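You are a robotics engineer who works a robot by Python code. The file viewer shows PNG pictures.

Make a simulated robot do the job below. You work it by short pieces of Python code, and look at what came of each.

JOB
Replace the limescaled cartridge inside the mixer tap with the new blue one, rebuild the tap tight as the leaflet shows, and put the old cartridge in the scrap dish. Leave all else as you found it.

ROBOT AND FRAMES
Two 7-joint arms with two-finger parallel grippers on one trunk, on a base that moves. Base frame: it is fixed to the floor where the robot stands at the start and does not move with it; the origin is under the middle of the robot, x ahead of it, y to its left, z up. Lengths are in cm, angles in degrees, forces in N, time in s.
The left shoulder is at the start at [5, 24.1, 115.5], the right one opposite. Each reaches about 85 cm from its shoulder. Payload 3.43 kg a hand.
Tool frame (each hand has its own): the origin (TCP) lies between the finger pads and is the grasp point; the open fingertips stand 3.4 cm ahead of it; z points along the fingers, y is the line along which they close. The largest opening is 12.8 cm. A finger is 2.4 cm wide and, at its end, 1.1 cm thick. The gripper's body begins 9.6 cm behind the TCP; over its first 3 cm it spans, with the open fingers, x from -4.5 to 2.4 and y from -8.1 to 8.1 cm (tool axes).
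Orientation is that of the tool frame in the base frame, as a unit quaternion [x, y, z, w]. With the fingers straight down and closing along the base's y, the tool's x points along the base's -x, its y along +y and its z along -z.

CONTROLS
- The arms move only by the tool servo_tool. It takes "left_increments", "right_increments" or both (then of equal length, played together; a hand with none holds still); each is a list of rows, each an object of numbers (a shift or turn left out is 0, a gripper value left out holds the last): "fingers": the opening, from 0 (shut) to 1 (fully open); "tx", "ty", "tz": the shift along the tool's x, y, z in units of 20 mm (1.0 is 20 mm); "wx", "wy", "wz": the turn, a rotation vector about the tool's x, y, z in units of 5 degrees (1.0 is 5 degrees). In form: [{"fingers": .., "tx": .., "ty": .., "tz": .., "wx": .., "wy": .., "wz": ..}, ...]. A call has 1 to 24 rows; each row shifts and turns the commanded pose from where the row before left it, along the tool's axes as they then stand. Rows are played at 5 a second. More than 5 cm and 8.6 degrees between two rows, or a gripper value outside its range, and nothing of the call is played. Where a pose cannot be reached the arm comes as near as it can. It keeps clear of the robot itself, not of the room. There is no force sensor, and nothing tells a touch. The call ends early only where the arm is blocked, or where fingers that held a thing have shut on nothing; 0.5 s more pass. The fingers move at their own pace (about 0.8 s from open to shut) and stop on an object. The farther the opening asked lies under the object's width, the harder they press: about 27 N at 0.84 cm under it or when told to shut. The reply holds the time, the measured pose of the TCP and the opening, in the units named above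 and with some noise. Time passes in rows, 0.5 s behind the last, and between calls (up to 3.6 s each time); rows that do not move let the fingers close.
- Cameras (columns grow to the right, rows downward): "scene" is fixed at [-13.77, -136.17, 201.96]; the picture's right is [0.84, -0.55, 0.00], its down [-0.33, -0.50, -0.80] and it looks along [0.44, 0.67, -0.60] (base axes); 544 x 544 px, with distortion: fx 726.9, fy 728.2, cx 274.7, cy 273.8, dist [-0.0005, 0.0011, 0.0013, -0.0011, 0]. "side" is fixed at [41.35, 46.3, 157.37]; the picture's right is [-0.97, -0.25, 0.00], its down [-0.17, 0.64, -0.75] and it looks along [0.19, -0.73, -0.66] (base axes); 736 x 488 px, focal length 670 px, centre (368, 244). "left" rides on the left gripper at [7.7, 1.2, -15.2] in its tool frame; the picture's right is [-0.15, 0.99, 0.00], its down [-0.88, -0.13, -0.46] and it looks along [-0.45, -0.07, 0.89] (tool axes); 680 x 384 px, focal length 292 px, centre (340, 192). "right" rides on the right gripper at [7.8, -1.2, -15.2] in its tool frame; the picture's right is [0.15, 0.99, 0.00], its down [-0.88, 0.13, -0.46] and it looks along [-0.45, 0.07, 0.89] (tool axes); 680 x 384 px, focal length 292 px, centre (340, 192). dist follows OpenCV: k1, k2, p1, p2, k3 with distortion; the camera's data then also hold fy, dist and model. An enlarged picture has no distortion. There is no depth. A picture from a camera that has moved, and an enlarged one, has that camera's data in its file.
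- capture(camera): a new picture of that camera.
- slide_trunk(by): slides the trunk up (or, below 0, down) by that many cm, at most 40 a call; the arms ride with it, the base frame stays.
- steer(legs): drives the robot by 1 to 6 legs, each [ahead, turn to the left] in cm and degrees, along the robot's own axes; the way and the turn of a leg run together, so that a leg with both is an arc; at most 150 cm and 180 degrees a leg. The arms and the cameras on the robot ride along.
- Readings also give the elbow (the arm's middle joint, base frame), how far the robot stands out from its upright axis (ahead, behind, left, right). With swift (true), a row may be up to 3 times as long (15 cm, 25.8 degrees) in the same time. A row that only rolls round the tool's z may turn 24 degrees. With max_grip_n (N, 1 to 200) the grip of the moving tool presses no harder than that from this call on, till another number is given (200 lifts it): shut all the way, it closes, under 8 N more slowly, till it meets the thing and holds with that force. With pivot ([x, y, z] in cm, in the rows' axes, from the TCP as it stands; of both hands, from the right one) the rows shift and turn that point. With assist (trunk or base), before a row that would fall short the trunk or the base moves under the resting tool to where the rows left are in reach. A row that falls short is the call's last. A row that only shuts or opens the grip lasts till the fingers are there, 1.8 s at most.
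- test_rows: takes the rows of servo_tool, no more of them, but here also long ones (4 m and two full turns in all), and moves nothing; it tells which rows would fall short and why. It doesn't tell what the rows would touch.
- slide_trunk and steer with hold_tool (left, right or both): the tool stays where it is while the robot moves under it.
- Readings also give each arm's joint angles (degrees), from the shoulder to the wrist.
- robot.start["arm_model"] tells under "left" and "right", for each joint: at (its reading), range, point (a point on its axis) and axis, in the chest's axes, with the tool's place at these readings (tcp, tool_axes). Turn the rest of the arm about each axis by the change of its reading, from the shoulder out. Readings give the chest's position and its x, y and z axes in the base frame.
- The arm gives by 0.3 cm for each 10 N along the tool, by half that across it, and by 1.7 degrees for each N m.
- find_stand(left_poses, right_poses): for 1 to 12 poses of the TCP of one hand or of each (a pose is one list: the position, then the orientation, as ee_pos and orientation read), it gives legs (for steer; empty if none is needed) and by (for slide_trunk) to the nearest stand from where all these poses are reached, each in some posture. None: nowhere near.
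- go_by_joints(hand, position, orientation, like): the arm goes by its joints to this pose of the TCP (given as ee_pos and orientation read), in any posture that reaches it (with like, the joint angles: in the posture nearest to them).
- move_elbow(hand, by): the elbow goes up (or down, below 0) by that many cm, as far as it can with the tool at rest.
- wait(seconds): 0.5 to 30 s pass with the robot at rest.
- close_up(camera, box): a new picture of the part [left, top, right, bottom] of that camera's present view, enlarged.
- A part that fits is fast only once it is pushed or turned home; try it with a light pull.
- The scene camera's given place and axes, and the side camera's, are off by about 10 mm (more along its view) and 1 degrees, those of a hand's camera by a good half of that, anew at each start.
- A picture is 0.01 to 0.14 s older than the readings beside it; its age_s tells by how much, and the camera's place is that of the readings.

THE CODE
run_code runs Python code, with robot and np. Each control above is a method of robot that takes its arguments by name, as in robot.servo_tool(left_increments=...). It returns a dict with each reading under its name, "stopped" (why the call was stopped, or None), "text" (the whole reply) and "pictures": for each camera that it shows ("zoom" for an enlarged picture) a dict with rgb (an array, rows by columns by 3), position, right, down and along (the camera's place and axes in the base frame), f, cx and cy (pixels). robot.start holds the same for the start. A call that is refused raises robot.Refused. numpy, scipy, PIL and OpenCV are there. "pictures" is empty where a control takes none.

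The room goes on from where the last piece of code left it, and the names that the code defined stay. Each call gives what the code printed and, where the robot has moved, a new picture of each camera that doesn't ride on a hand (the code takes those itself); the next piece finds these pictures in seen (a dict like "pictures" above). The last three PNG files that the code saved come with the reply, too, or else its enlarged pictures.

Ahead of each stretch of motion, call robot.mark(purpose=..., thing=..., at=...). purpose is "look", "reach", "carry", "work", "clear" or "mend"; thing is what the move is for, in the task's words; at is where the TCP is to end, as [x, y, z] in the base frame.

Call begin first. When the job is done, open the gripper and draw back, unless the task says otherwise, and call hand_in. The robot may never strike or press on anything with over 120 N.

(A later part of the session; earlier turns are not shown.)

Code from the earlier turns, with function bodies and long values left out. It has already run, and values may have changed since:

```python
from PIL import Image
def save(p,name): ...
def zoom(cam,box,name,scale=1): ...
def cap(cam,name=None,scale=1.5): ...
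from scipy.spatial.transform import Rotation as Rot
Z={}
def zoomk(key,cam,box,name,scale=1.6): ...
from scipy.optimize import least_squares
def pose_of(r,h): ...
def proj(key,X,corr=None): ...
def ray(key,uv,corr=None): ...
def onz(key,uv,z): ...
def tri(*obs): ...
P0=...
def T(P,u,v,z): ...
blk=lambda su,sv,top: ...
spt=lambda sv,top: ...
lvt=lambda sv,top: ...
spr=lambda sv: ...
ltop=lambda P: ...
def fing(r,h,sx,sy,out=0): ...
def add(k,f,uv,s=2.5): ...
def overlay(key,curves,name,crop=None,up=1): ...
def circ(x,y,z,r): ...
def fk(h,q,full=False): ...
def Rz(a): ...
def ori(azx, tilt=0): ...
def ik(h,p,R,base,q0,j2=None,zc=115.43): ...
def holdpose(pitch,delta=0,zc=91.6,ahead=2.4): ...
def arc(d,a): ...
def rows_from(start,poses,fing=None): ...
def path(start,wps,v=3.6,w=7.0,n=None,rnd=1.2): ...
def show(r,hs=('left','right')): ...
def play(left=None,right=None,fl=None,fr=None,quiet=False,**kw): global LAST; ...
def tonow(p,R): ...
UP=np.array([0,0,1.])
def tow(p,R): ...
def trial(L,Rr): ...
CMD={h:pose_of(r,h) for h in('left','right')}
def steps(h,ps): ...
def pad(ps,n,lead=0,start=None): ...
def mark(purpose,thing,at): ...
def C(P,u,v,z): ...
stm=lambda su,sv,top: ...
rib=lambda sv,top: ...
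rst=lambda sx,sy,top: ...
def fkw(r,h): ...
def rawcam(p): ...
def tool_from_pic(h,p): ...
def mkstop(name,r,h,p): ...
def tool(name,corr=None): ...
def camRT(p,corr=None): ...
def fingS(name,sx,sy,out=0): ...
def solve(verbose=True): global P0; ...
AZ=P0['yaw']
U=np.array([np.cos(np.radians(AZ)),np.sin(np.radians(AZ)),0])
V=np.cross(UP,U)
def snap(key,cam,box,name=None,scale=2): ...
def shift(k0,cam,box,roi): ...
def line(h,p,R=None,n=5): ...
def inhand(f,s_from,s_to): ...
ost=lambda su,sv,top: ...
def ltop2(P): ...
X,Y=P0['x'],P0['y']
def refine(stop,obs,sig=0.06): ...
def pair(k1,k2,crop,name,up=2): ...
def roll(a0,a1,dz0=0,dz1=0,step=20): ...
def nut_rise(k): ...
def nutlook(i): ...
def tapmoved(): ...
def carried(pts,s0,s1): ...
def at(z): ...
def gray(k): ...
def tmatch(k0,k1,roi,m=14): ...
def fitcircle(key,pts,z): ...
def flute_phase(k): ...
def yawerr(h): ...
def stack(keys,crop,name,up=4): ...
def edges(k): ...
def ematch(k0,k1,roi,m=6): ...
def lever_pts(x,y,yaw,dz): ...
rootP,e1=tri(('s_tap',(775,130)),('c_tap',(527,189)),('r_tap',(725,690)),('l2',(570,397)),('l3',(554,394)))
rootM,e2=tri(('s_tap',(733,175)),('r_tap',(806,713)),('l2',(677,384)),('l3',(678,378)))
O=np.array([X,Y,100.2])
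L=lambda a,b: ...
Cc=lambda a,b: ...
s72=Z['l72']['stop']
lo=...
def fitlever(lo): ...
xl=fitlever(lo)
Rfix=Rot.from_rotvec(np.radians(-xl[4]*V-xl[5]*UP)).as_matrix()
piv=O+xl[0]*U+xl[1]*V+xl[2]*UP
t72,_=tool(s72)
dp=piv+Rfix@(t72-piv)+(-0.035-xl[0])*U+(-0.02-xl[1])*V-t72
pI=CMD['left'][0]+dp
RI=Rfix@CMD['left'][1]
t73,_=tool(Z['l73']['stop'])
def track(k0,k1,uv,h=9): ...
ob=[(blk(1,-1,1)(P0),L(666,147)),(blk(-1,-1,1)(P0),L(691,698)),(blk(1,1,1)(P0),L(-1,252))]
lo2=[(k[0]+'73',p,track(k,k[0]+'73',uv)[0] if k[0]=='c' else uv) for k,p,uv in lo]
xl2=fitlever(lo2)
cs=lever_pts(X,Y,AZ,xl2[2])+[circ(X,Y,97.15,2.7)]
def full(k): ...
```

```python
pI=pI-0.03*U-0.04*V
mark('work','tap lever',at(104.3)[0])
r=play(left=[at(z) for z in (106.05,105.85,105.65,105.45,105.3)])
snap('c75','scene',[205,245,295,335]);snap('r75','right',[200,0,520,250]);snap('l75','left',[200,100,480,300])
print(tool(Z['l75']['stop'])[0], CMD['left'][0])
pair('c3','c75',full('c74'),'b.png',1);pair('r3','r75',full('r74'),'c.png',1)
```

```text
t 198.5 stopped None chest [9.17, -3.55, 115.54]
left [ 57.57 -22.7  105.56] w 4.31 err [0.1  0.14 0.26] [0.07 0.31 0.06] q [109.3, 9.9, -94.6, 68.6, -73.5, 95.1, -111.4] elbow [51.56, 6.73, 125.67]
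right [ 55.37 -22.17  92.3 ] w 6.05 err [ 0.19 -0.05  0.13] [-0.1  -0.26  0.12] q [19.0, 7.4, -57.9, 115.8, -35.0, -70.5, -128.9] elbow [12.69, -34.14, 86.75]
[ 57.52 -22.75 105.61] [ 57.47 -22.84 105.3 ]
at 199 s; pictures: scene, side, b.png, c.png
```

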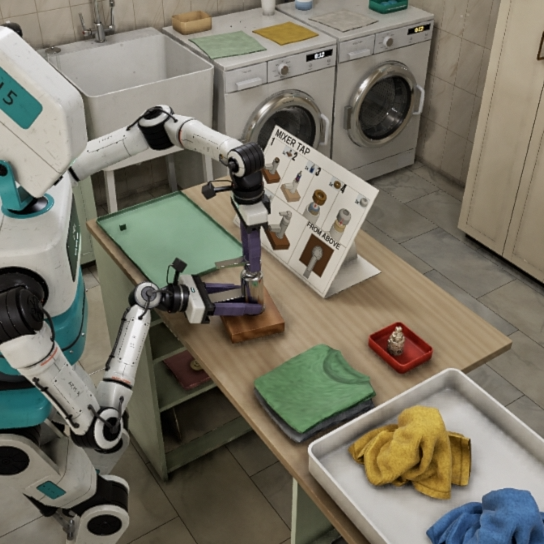

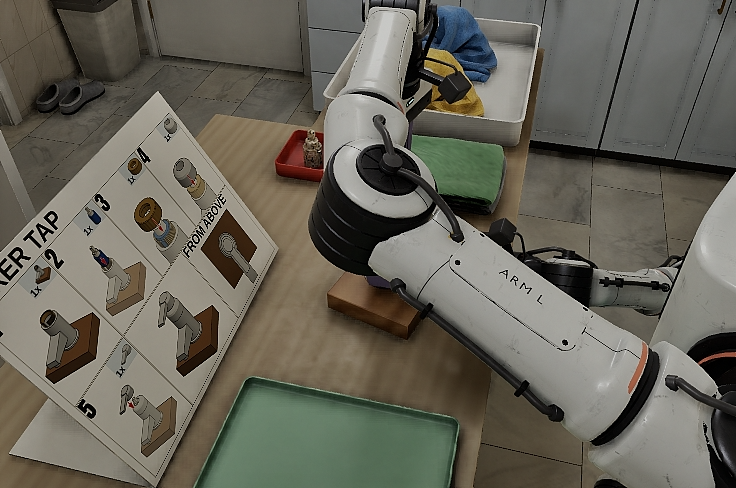

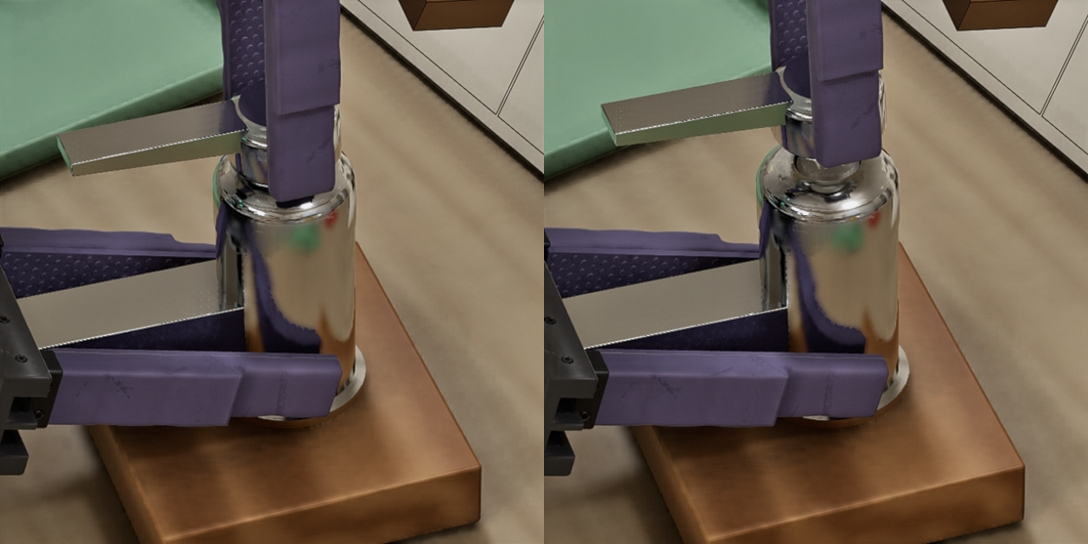

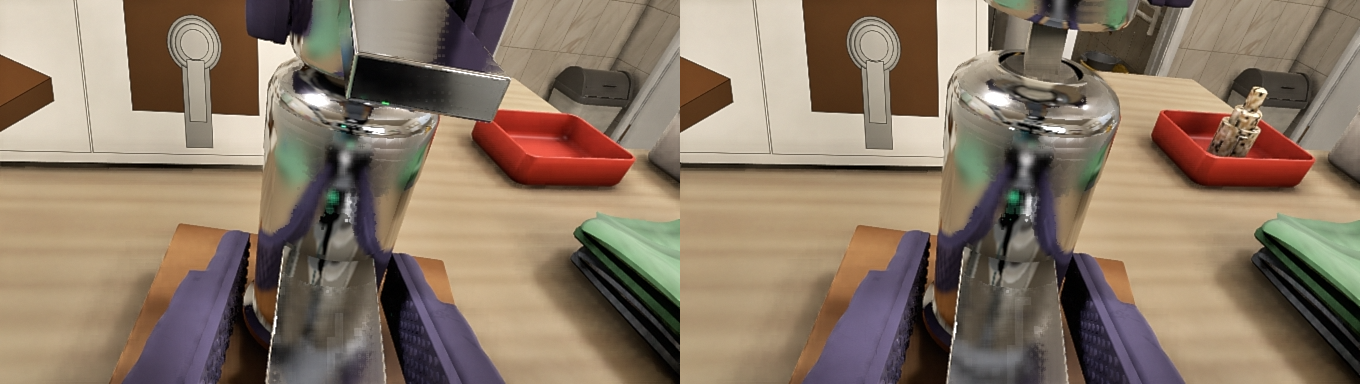

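```python
ps=[]
for i in range(12):
    r=robot.capture(camera='left'); ps.append(r['left']['ee_pos'] if 'left' in r else None)
print(r.keys())
try: print(np.mean(ps,0),np.std(ps,0), r['clock'])
except Exception as e: print(e)
snap('r75z','right',[310,0,430,68]);snap('c75z','scene',[225,250,275,300])
Image.fromarray(np.asarray(Z['r75z']['rgb']).astype('uint8')).resize((1360,768),Image.LANCZOS).save('a.png')
Image.fromarray(np.asarray(Z['c75z']['rgb']).astype('uint8')).resize((900,900),Image.LANCZOS).save('b.png')
pair('l73','l75',full('l75'),'c.png',1)
```

```text
dict_keys(['stopped', 'text', 'taken', 'pictures'])
unsupported operand type(s) for +: 'NoneType' and 'NoneType'
at 199 s; pictures: a.png, b.png, c.png
```

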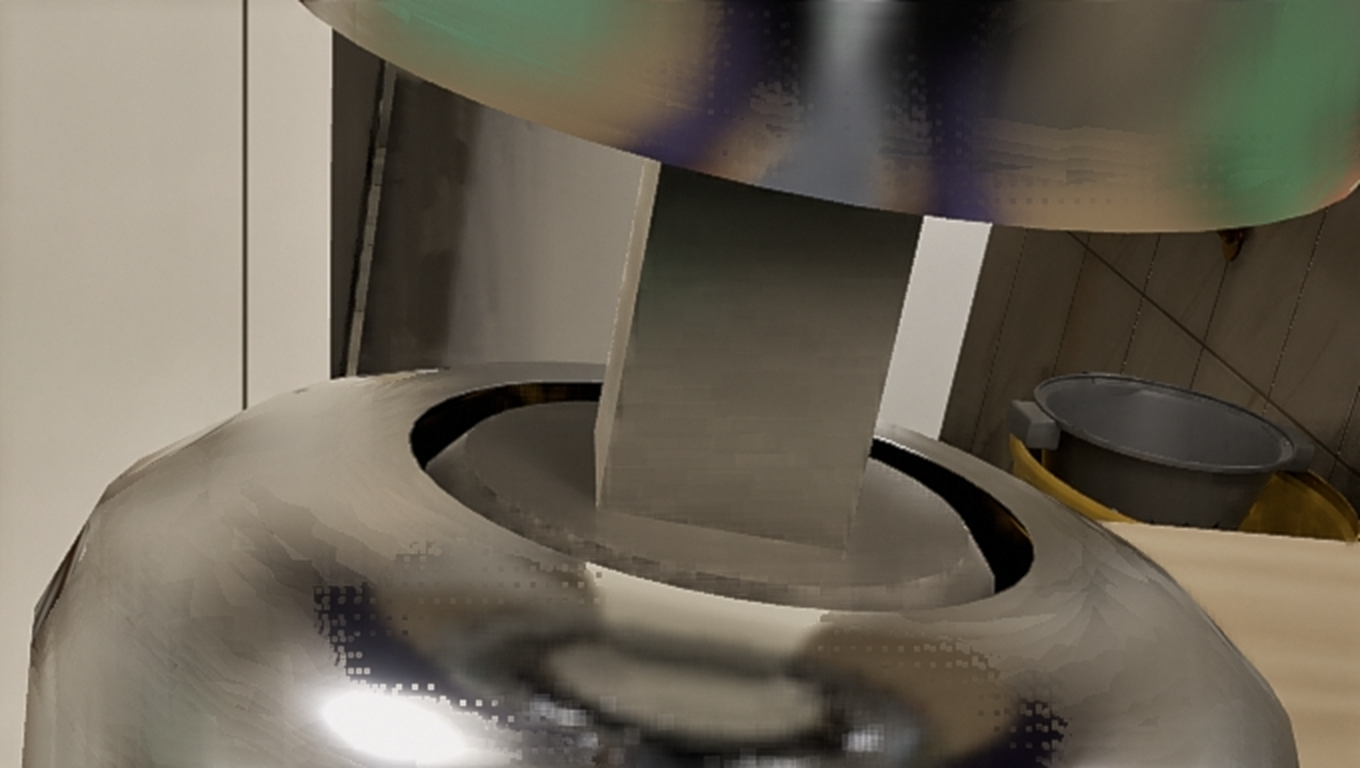

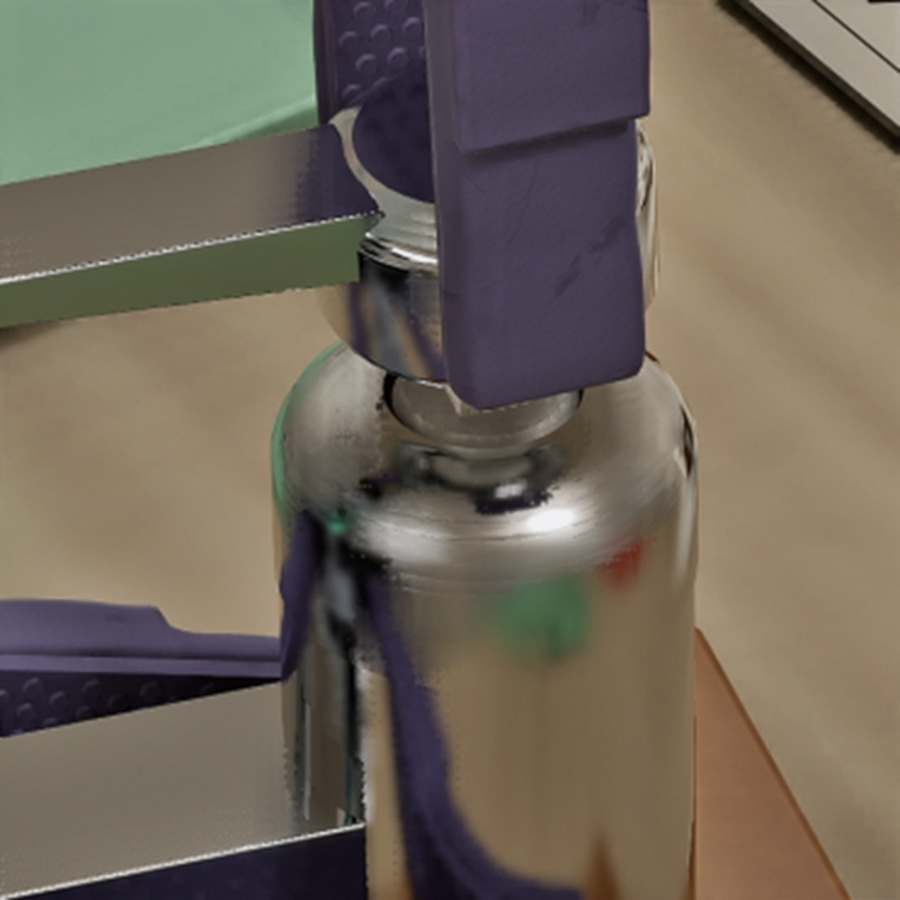

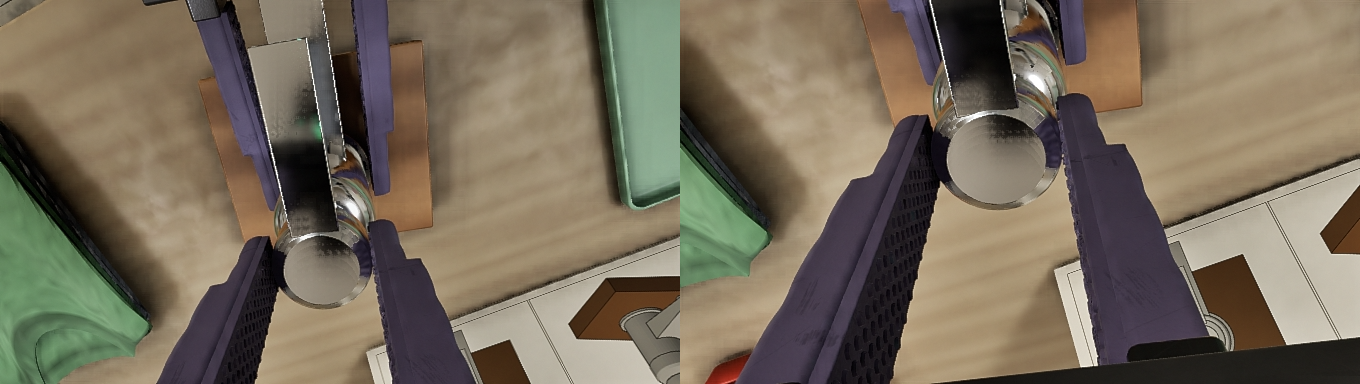

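```python
obs=np.array([(300,0),(400,61),(500,110),(660,162),(780,193),(925,216),(1100,232),(1230,231),(1325,208),(1358,187)],float)
def cpts(u,v,z,r,n=1440):
    a=np.linspace(0,2*np.pi,n); c=np.array([X,Y,0])+u*U+v*V+z*UP
    return c+r*(np.cos(a)[:,None]*U+np.sin(a)[:,None]*V)
def cres(key,ob,u,v,z,r):
    uv=proj(key,cpts(u,v,z,r)); d=np.linalg.norm(uv[None]-ob[:,None],axis=2); return d.min(1)
for u0 in (-0.1,0,0.1):
    s=least_squares(lambda x:cres('r75z',obs,u0,x[0],x[1],x[2]),[0,101.4,2.2],diff_step=1e-4); print(u0,s.x,s.fun.round(1))
def hit(key,uv,u):
    s=least_squares(lambda x:(proj(key,np.array([np.array([X,Y,0])+u*U+x[0]*V+x[1]*UP]))[0]-uv),[0,101]); return s.x
for uv in [(660,162),(925,216),(600,508),(848,550)]: print(uv,hit('r75z',np.array(uv),0.52))
for uv in [(357*2,3*2),(391*2,8*2)]: print(uv,hit('r74',np.array(uv),0.52))
Image.fromarray(np.asarray(Z['r74']['rgb']).astype('uint8')).crop((320,0,440,90)).resize((1200,900),Image.LANCZOS).save('a.png')
```

```text
-0.1 [  0.08 101.51   2.02] [2.  6.6 0.8 2.3 4.7 1.7 0.8 1.9 5.4 3.6]
0 [  0.07 101.53   2.01] [4.  5.8 1.1 2.7 4.9 2.1 1.  2.1 6.  2.6]
0.1 [  0.05 101.55   2.  ] [0.5 6.8 0.6 2.4 5.  2.4 0.3 1.5 5.2 3.2]
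(660, 162) [ -0.52 101.24]
(925, 216) [  0.49 101.21]
(600, 508) [ -0.5  100.04]
(848, 550) [  0.49 100.03]
(714, 6) [ -0.49 101.68]
(782, 16) [  0.42 101.7 ]
at 199 s; pictures: a.png
```

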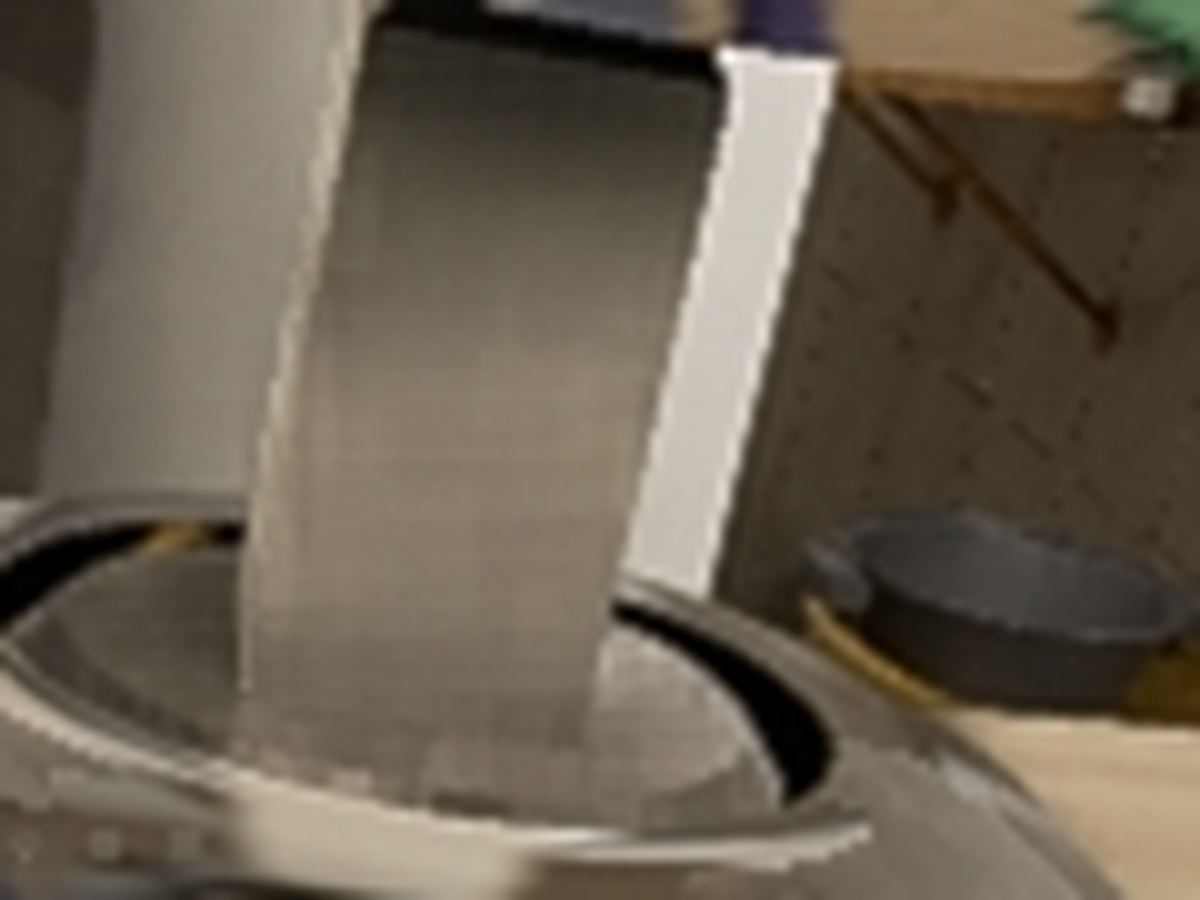

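```python
snap('r75y','right',[325,0,455,73]);snap('c75y','scene',[210,250,275,315]); snap('l75y','left',[280,110,400,220])
Image.fromarray(np.asarray(Z['r75y']['rgb']).astype('uint8')).resize((1360,768),Image.LANCZOS).save('a.png')
for k in ('r2','r2z','r3','r4','r_tap','r0','c2','c3','c4','c_tap'): print(k,{kk:(np.round(v,2) if kk!='stop' else v) for kk,v in Z[k].items() if kk in('f','cx','cy','scale','stop','box')})
Image.fromarray(np.asarray(Z['r2z']['rgb']).astype('uint8')).resize((1360,768),Image.LANCZOS).save('b.png')
Image.fromarray(np.asarray(Z['r4']['rgb']).astype('uint8')).resize((1360,768),Image.LANCZOS).save('c.png')
print(lo)
```

```text
r2 {'f': np.float64(291.5), 'cx': np.float64(340.0), 'cy': np.float64(192.0), 'scale': np.int64(2), 'stop': 'R2'}
r2z {'f': np.float64(658.4), 'cx': np.float64(272.2), 'cy': np.float64(433.7), 'scale': np.int64(2), 'stop': 'R2'}
r3 {'f': np.float64(447.7), 'cx': np.float64(309.3), 'cy': np.float64(294.9), 'scale': np.int64(2), 'stop': 'R@20.8'}
r4 {'f': np.float64(447.7), 'cx': np.float64(309.3), 'cy': np.float64(294.9), 'scale': np.int64(2), 'stop': 'R@20.8'}
r_tap {'f': np.float64(799.5), 'cx': np.float64(175.4), 'cy': np.float64(60.3), 'scale': np.int64(2), 'stop': 'R0'}
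r0 {'f': np.float64(291.5), 'cx': np.float64(340.0), 'cy': np.float64(192.0), 'scale': np.int64(2), 'stop': 'R0'}
c2 {'f': np.float64(3042.5), 'cx': np.float64(437.9), 'cy': np.float64(225.2), 'scale': np.int64(2)}
c3 {'f': np.float64(4394.2), 'cx': np.float64(421.1), 'cy': np.float64(174.1), 'scale': np.int64(2)}
c4 {'f': np.float64(4394.2), 'cx': np.float64(421.1), 'cy': np.float64(174.1), 'scale': np.float64(1.4)}
c_tap {'f': np.float64(4162.1), 'cx': np.float64(427.6), 'cy': np.float64(136.6), 'scale': np.int64(2)}
[('l72', array([ 49.09, -21.61, 102.67]), (495.3333333333333, 95.33333333333333)), ('l72', array([ 49.56, -19.73, 102.67]), (612.0, 74.66666666666667)), ('l72', array([ 55.69, -23.32, 102.59]), (582.6666666666666, 474.6666666666667)), ('l72', array([ 56.16, -21.41, 102.62]), (676.0, 461.3333333333333)), ('l72', array([ 57.52, -22.76, 102.78]), (643.6666666666666, 539.0)), ('c72', array([ 49.56, -19.73, 102.67]), (115.0, 230.55555555555554)), ('c72', array([ 49.09, -21.61, 102.67]), (145.55555555555554, 288.8888888888889)), ('c72', array([ 49.09, -21.61, 102.11]), (146.11111111111111, 313.3333333333333)), ('c72', array([ 55.69, -23.32, 102.59]), (500.55555555555554, 228.88888888888889))]
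at 199 s; pictures: a.png, b.png, c.png
```

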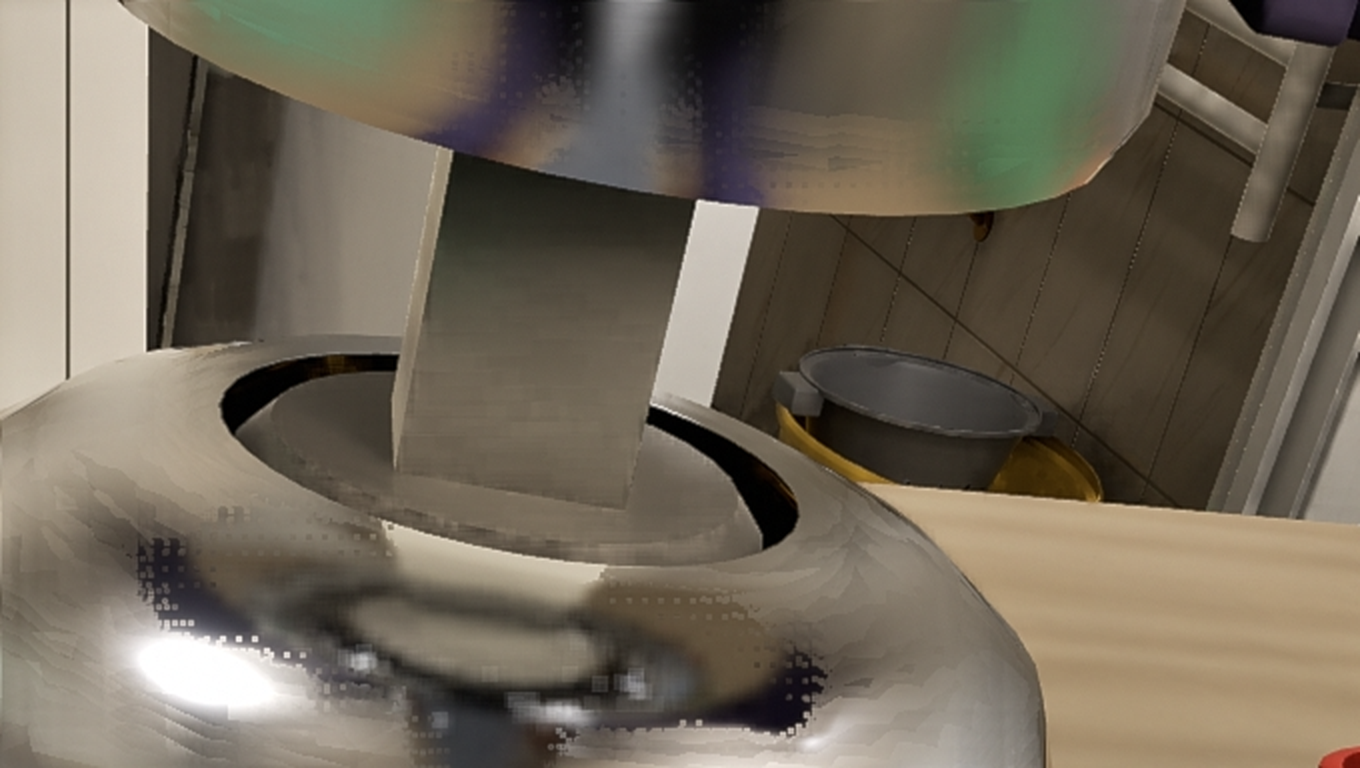

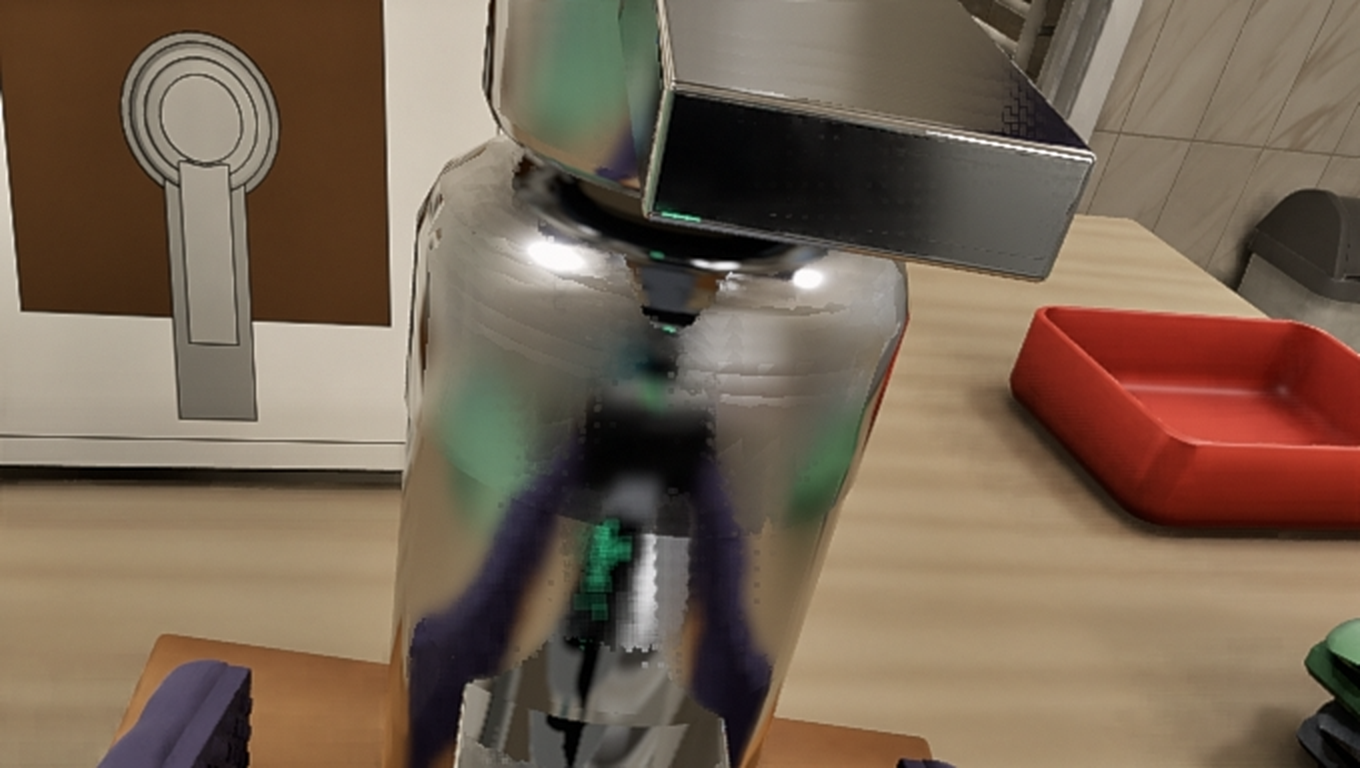

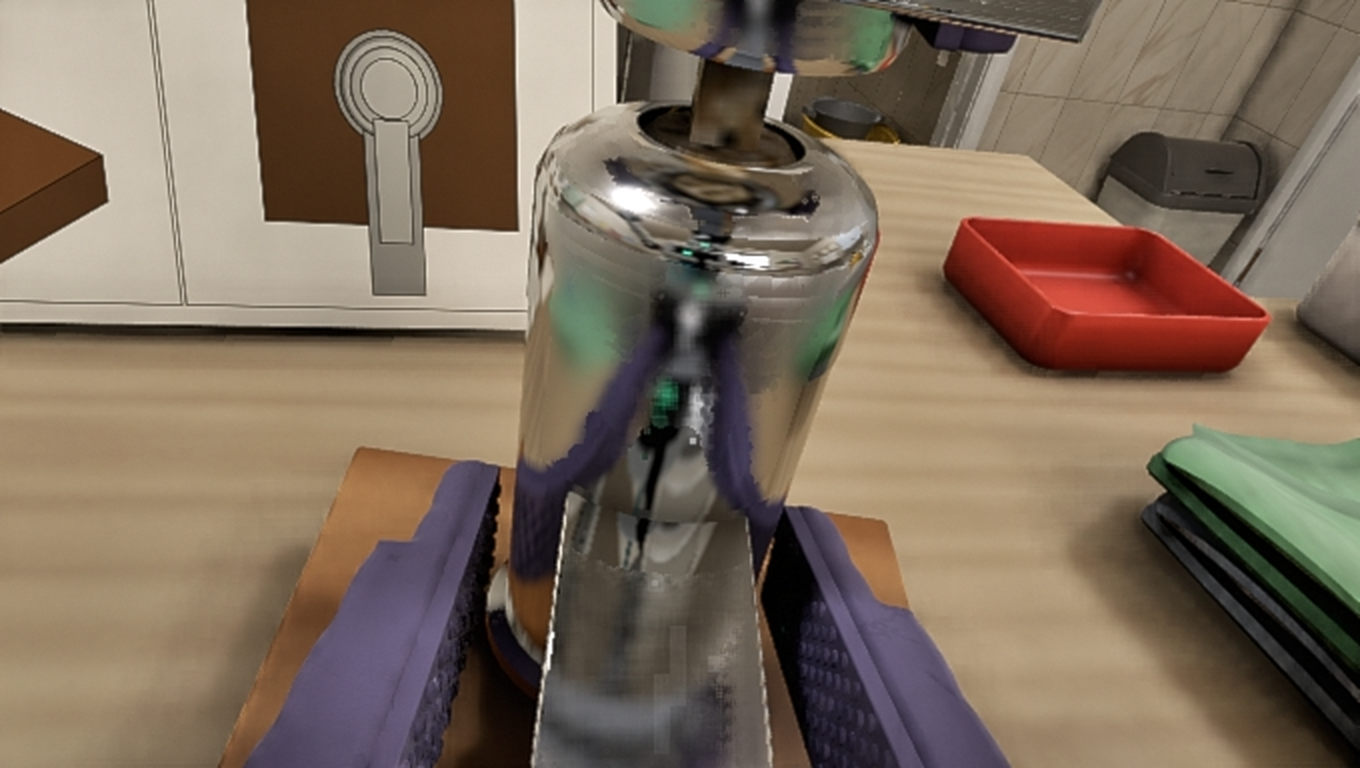

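```python
def dist_to(key,ob,pts):
    uv=proj(key,pts); a=uv[:-1]; b=uv[1:]; ab=b-a
    out=[]
    for o in ob:
        t=np.clip(((o-a)*ab).sum(1)/(ab*ab).sum(1),0,1); q=a+t[:,None]*ab; d=np.linalg.norm(q-o,axis=1); i=d.argmin()
        out.append(d[i]*np.sign(ab[i,0]*(o-q[i])[1]-ab[i,1]*(o-q[i])[0]))
    return np.array(out)
obs2=np.array([(140,22),(200,60),(300,102),(452,152),(570,180),(697,201),(850,215),(980,213),(1050,199),(1085,184)],float)
def f(x): return np.concatenate([dist_to('r75y',obs2,cpts(x[0],x[1],x[2],2.0,240)),dist_to('r75z',obs[1:-1],cpts(x[0],x[1],x[2],2.0,240))])
s=least_squares(f,[0,0,101.5]); print(s.x,s.fun.round(1),np.sqrt(np.diag(np.linalg.inv(s.jac.T@s.jac))))
hb=s.x
for u0 in(-.1,0,.1):
    s2=least_squares(lambda x:f([u0,*x]),[0,101.5]); print(u0,s2.x,s2.fun.round(1))
# cap's hole
obs3=np.array([(220,410),(240,378),(320,355),(240,443),(300,487),(400,527),(500,551),(610,565),(700,565),(765,550),(798,510),(775,465),(700,418)],float)
s3=least_squares(lambda x:dist_to('r75y',obs3,cpts(0,x[0],x[1],x[2],240)),[0,100,1.25]); print('hole',s3.x,s3.fun.round(1))
overlay('r75y',[cpts(*hb,2.0,120),cpts(hb[0],hb[1],hb[2]+.3,2.2,120),cpts(hb[0],hb[1],hb[2]+.6,2.2,120),cpts(0,*s3.x,120)],'a.png')
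Image.fromarray(np.asarray(Z['r4']['rgb']).astype('uint8')).crop((290,0,470,100)).resize((1440,800),Image.LANCZOS).save('b.png')
pair('c4','c75',(40,40,380,260),'c.png',2)
```

```text
[ -0.11   0.07 101.5 ] [ 2.1  1.4  0.2  2.7  3.   1.5 -0.6 -2.2 -3.   3.3 -7.4 -1.3  0.9  3.5
  0.7 -1.2 -1.2 -1.2] [0.04 0.01 0.01]
-0.1 [  0.07 101.51] [ 1.9  1.4  0.2  2.7  3.   1.6 -0.6 -2.2 -3.   3.2 -7.4 -1.3  0.9  3.5
  0.7 -1.2 -1.2 -1.2]
0 [  0.05 101.53] [ 0.2  0.7  0.1  2.9  3.4  2.  -0.1 -1.9 -3.2  1.9 -8.  -1.4  1.2  3.9
  1.2 -0.7 -0.9 -1.8]
0.1 [  0.03 101.55] [-1.4  0.1 -0.   3.1  3.7  2.5  0.3 -1.6 -3.3  0.7 -8.7 -1.5  1.4  4.3
  1.7 -0.2 -0.5 -2.4]
hole [  0.02 100.03   1.29] [ 0.5 -1.6 -1.  -0.6  1.6  1.5  0.4 -0.   0.6 -0.4 -2.9  2.7  4.3]
at 199 s; pictures: a.png, b.png, c.png
```

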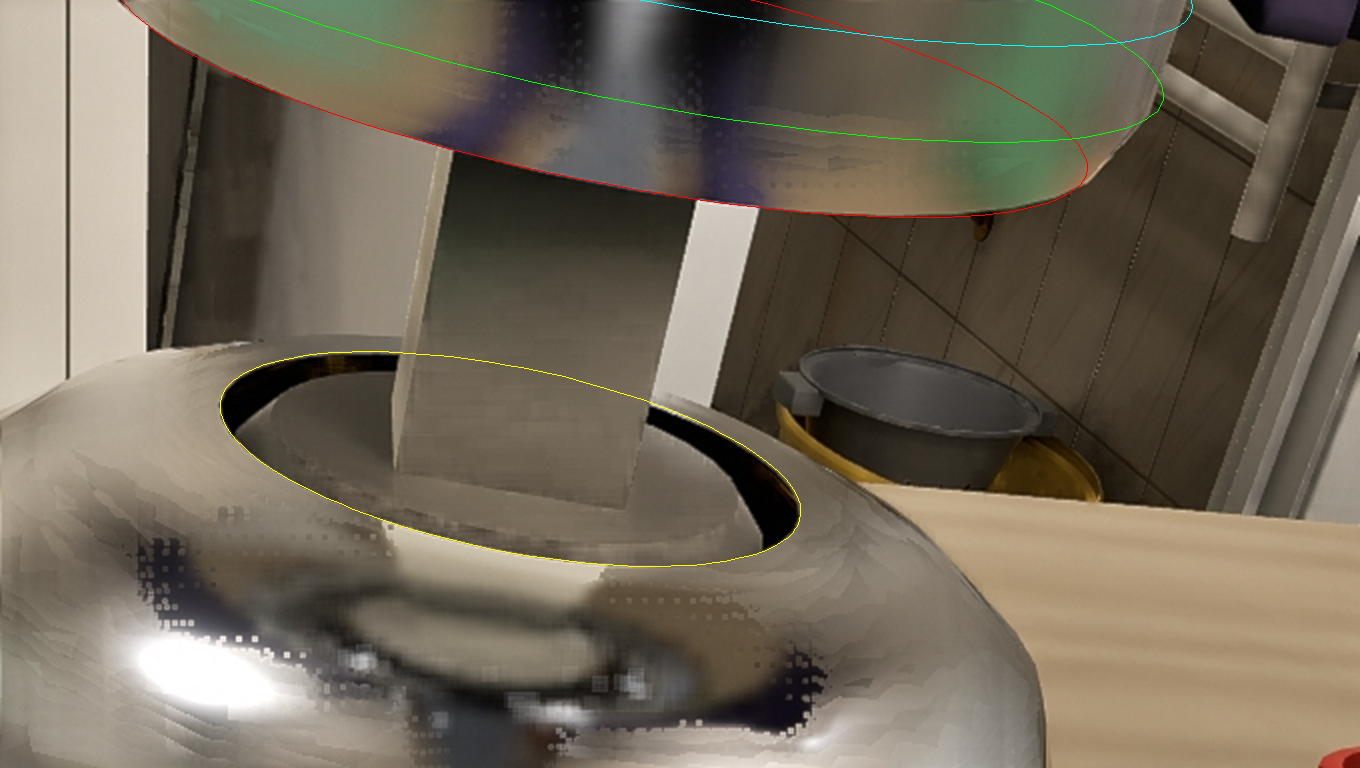

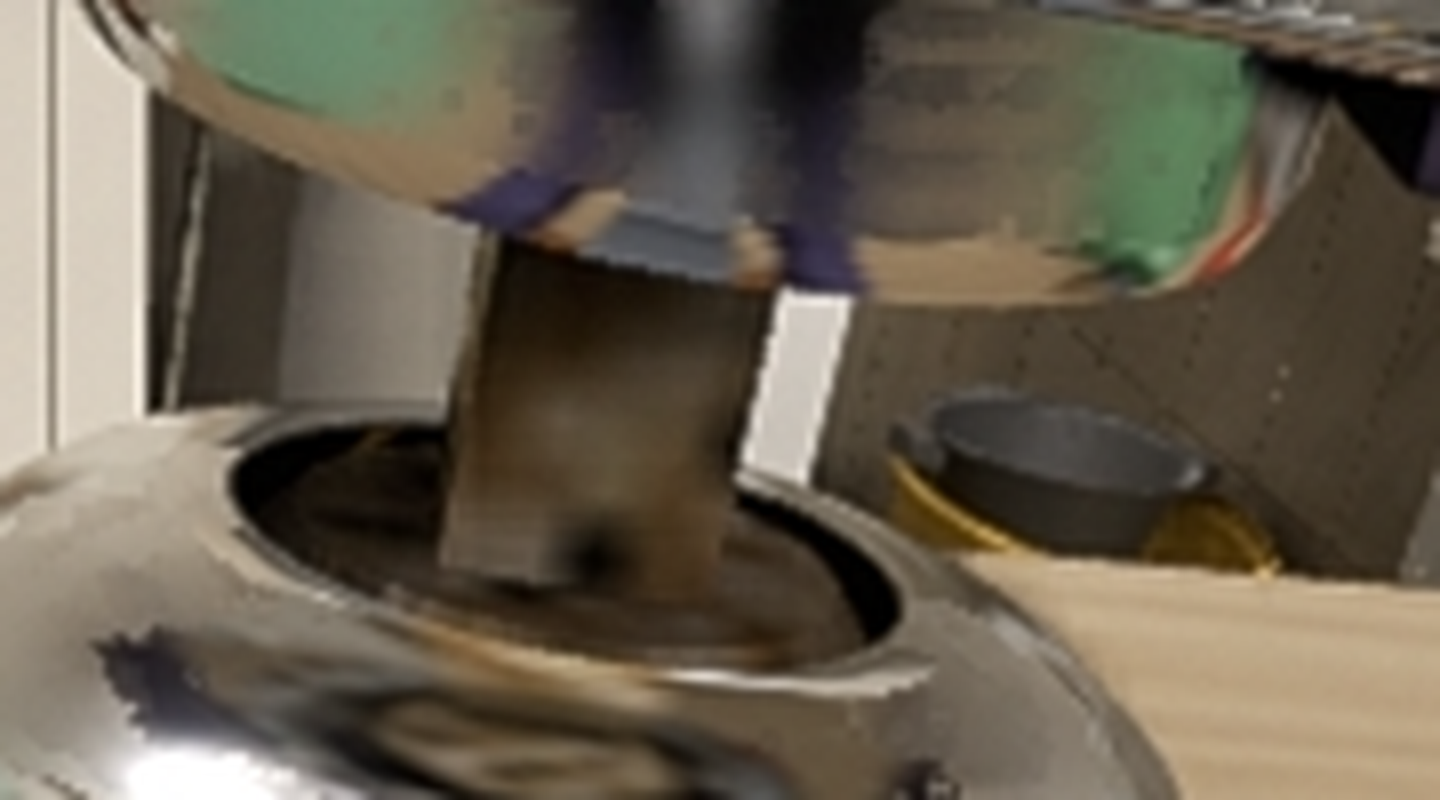

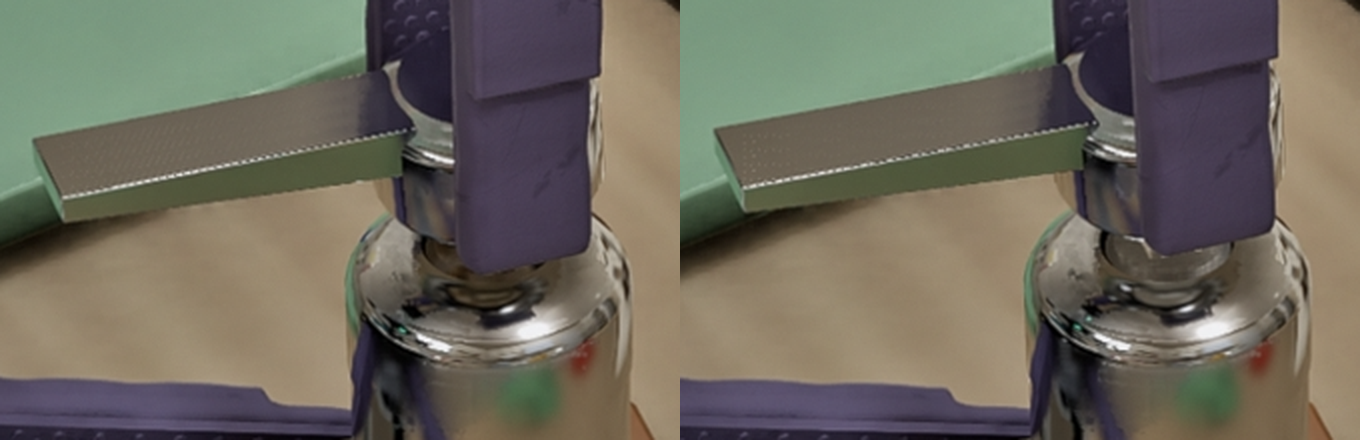

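```python
cv=lambda a:(np.array(a,float)/8+[290,0])*2
o4=cv([(160,97),(205,123),(300,166),(400,203),(500,236),(640,270),(780,292),(900,305),(1040,305),(1150,295),(1205,280)])
h4=cv([(230,485),(255,448),(330,425),(260,537),(330,580),(430,618),(560,655),(700,670),(830,660),(902,608),(875,555),(800,505)])
for u0 in (0,):
    s2=least_squares(lambda x:dist_to('r4',o4,cpts(u0,x[0],x[1],2.0,240)),[0,101.2]); print(u0,s2.x,s2.fun.round(1))
s2=least_squares(lambda x:dist_to('r4',o4,cpts(x[0],x[1],x[2],2.0,240)),[0,0,101.2]); print(s2.x,s2.fun.round(1))
s3=least_squares(lambda x:dist_to('r4',h4,cpts(0,x[0],x[1],x[2],240)),[0,100,1.25]); print('hole',s3.x,s3.fun.round(1))
for uv in [(500,238),(780,292),(445,567),(712,605)]: print(uv,hit('r4',cv(uv),0.5))
for uv in [(453,153),(697,201),(399,470),(626,508)]: print(uv,hit('r75y',np.array(uv),0.5))
print('back-left edge',hit('r75y',np.array((438,149)),-0.5),hit('r75y',np.array((391,395)),-0.5),hit('r4',cv((478,232)),-0.5))
print('lever tip',ematch('c4','c75',(50,100,110,155),12),'root',ematch('c4','c75',(205,70,255,135),12),'cap L',ematch('c4','c75',(205,160,240,210),6),'cap R',ematch('c4','c75',(335,155,365,230),6),'block',ematch('c4','c75',(440,430,500,530),6))
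p0=np.array([X,Y,102.5]); print([ (proj('c75',np.array([p0+d]))-proj('c75',np.array([p0])))[0]/2 for d in (U,V,UP)])
```

```text
0 [  0.05 101.38] [-0.2 -0.4 -0.5 -0.2  0.7  1.   0.5  0.3 -0.9 -0.7  0.2]
[ -0.12   0.07 101.35] [ 0.1 -0.2 -0.5 -0.3  0.6  0.9  0.3  0.2 -1.  -0.7  0.5]
hole [  0.01 100.     1.29] [ 0.2 -0.3 -0.5  0.6  0.  -0.6  0.3 -0.  -0.2 -0.2  0.3  0.5]
(500, 238) [ -0.49 101.05]
(780, 292) [  0.5  101.03]
(445, 567) [-0.47 99.97]
(712, 605) [  0.53 100.  ]
(453, 153) [ -0.51 101.22]
(697, 201) [  0.49 101.21]
(399, 470) [ -0.49 100.03]
(626, 508) [  0.49 100.03]
back-left edge [ -0.5  101.02] [ -0.52 100.04] [ -0.5  100.83]
lever tip (0.75, -4.75, 0.88) root (0.75, -3.125, 0.9) cap L (-0.75, -0.375, 0.93) cap R (-0.75, -0.25, 0.95) block (-0.25, -0.5, 0.98)
[array([-25.17,   5.22]), array([ 8.34, 15.  ]), array([ -0.34, -21.29])]
at 199 s; pictures: none, as the robot has not moved
```

```python
pI=pI+0.06*U-0.02*V
r=play(left=[at(z) for z in (105.25,105.1,104.95)])
snap('c76','scene',[205,245,295,335]);snap('r76','right',[200,0,520,250]);snap('l76','left',[200,100,480,300])
print(tool(Z['l76']['stop'])[0], CMD['left'][0])
print('lever tip',ematch('c4','c76',(50,100,110,155),22),'root',ematch('c4','c76',(205,70,255,135),22))
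pair('c75','c76',full('c74'),'b.png',1);pair('r75','r76',full('r74'),'c.png',1)
```

```text
t 199.4 stopped None chest [9.21, -3.58, 115.53]
left [ 57.43 -22.69 104.9 ] w 4.31 err [ 0.01  0.12 -0.05] [-0.11 -0.13 -0.06] q [108.9, 10.5, -95.0, 70.2, -74.1, 94.1, -110.5] elbow [52.19, 6.87, 125.44]
right [ 55.37 -22.17  92.3 ] w 6.05 err [ 0.19 -0.05  0.13] [-0.1  -0.26  0.12] q [19.0, 7.4, -57.9, 115.9, -35.0, -70.5, -129.0] elbow [12.69, -34.14, 86.75]
[ 57.44 -22.71 104.94] [ 57.42 -22.81 104.95]
lever tip (-0.125, 10.25, 0.83) root (-0.625, 10.875, 0.88)
at 199 s; pictures: scene, side, b.png, c.png
```

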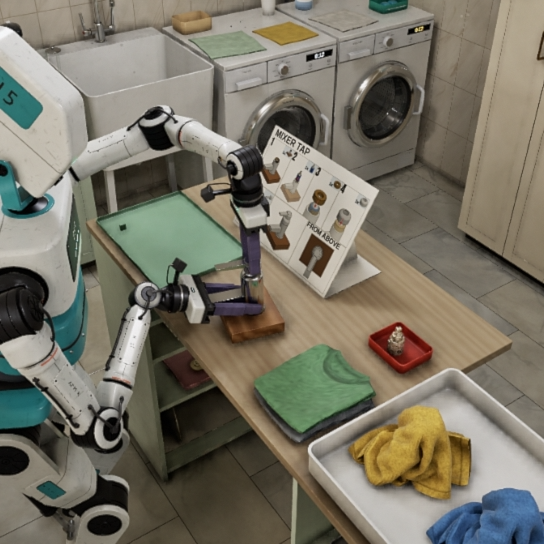

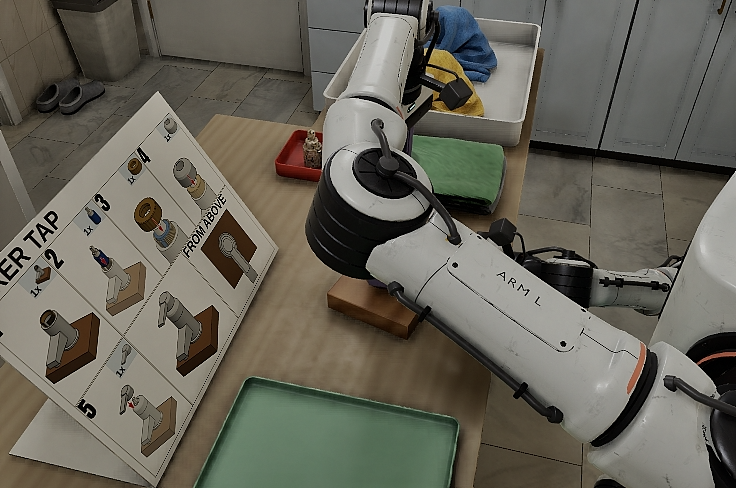

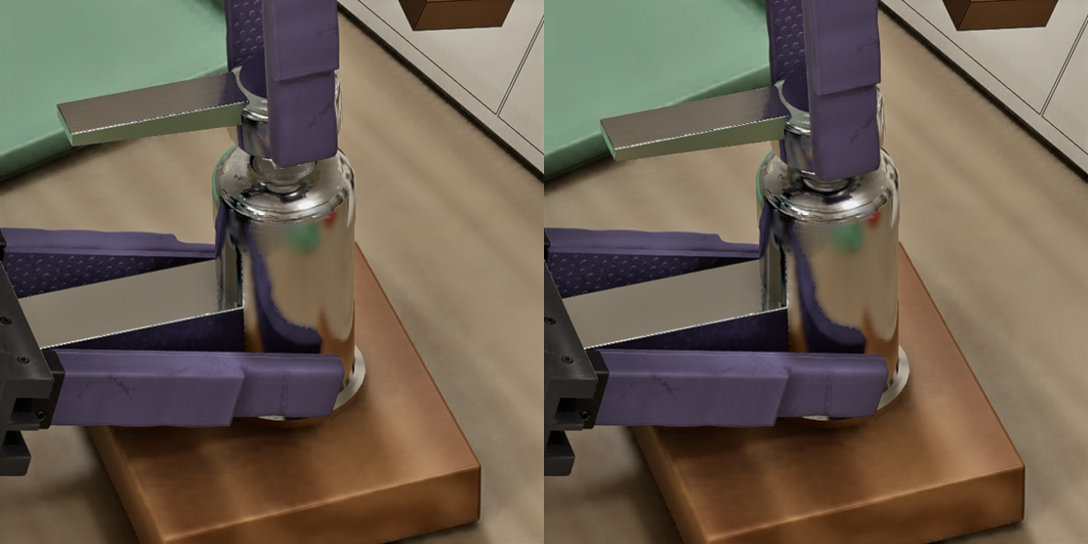

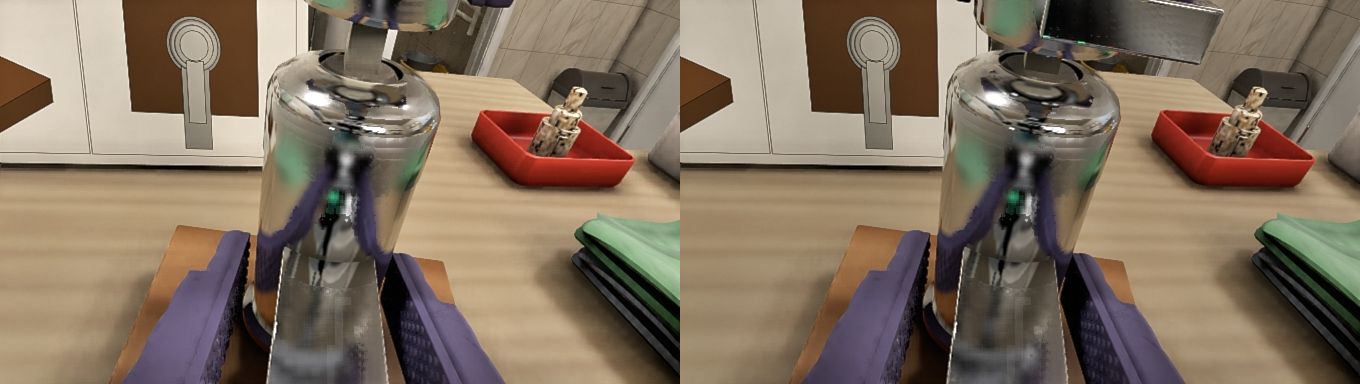

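```python
r=play(left=[at(z) for z in (104.7,104.4,104.1,103.8,103.5,103.3)])
snap('c77','scene',[205,245,295,335]);snap('r77','right',[200,0,520,250]);snap('l77','left',[200,100,480,300])
print(tool(Z['l77']['stop'])[0], CMD['left'][0])
def levchk(kc,kr):
    print('scene: tip',ematch('c3',kc,(50,125,110,182),12),'root',ematch('c3',kc,(205,92,255,160),12),'capL',ematch('c3',kc,(205,175,230,215),6),'block',ematch('c3',kc,(440,430,500,530),6))
    print('right: tipR',ematch('r3',kr,(470,65,515,125),16),'tipL',ematch('r3',kr,(340,45,380,105),16),'capL',ematch('r3',kr,(260,58,295,120),8),'spout',ematch('r3',kr,(275,240,385,300),8))
levchk('c77','r77')
pair('c3','c77',full('c74'),'b.png',1);pair('r3','r77',full('r74'),'c.png',1)
```

```text
t 200.8 stopped None chest [9.02, -3.58, 115.49]
left [ 57.48 -22.66 104.2 ] w 4.31 err [0.06 0.15 0.9 ] [-0.27 -0.46  0.06] q [109.2, 10.4, -96.7, 70.7, -73.5, 92.4, -110.5] elbow [51.89, 7.0, 125.41]
right [ 55.37 -22.17  92.3 ] w 6.05 err [ 0.19 -0.05  0.13] [-0.1  -0.26  0.12] q [19.1, 7.4, -57.8, 115.7, -34.8, -70.5, -129.0] elbow [12.69, -34.14, 86.75]
[ 57.45 -22.76 104.23] [ 57.42 -22.81 103.3 ]
scene: tip (0.25, 0.25, 0.96) root (0.375, 0.375, 0.93) capL (-0.75, -0.125, 0.95) block (-0.25, -0.5, 0.98)
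right: tipR (5.0, -2.75, 0.81) tipL (2.875, -3.0, 0.89) capL (-0.375, -0.5, 0.88) spout (0.125, 1.125, 0.9)
at 201 s; pictures: scene, side, b.png, c.png
```

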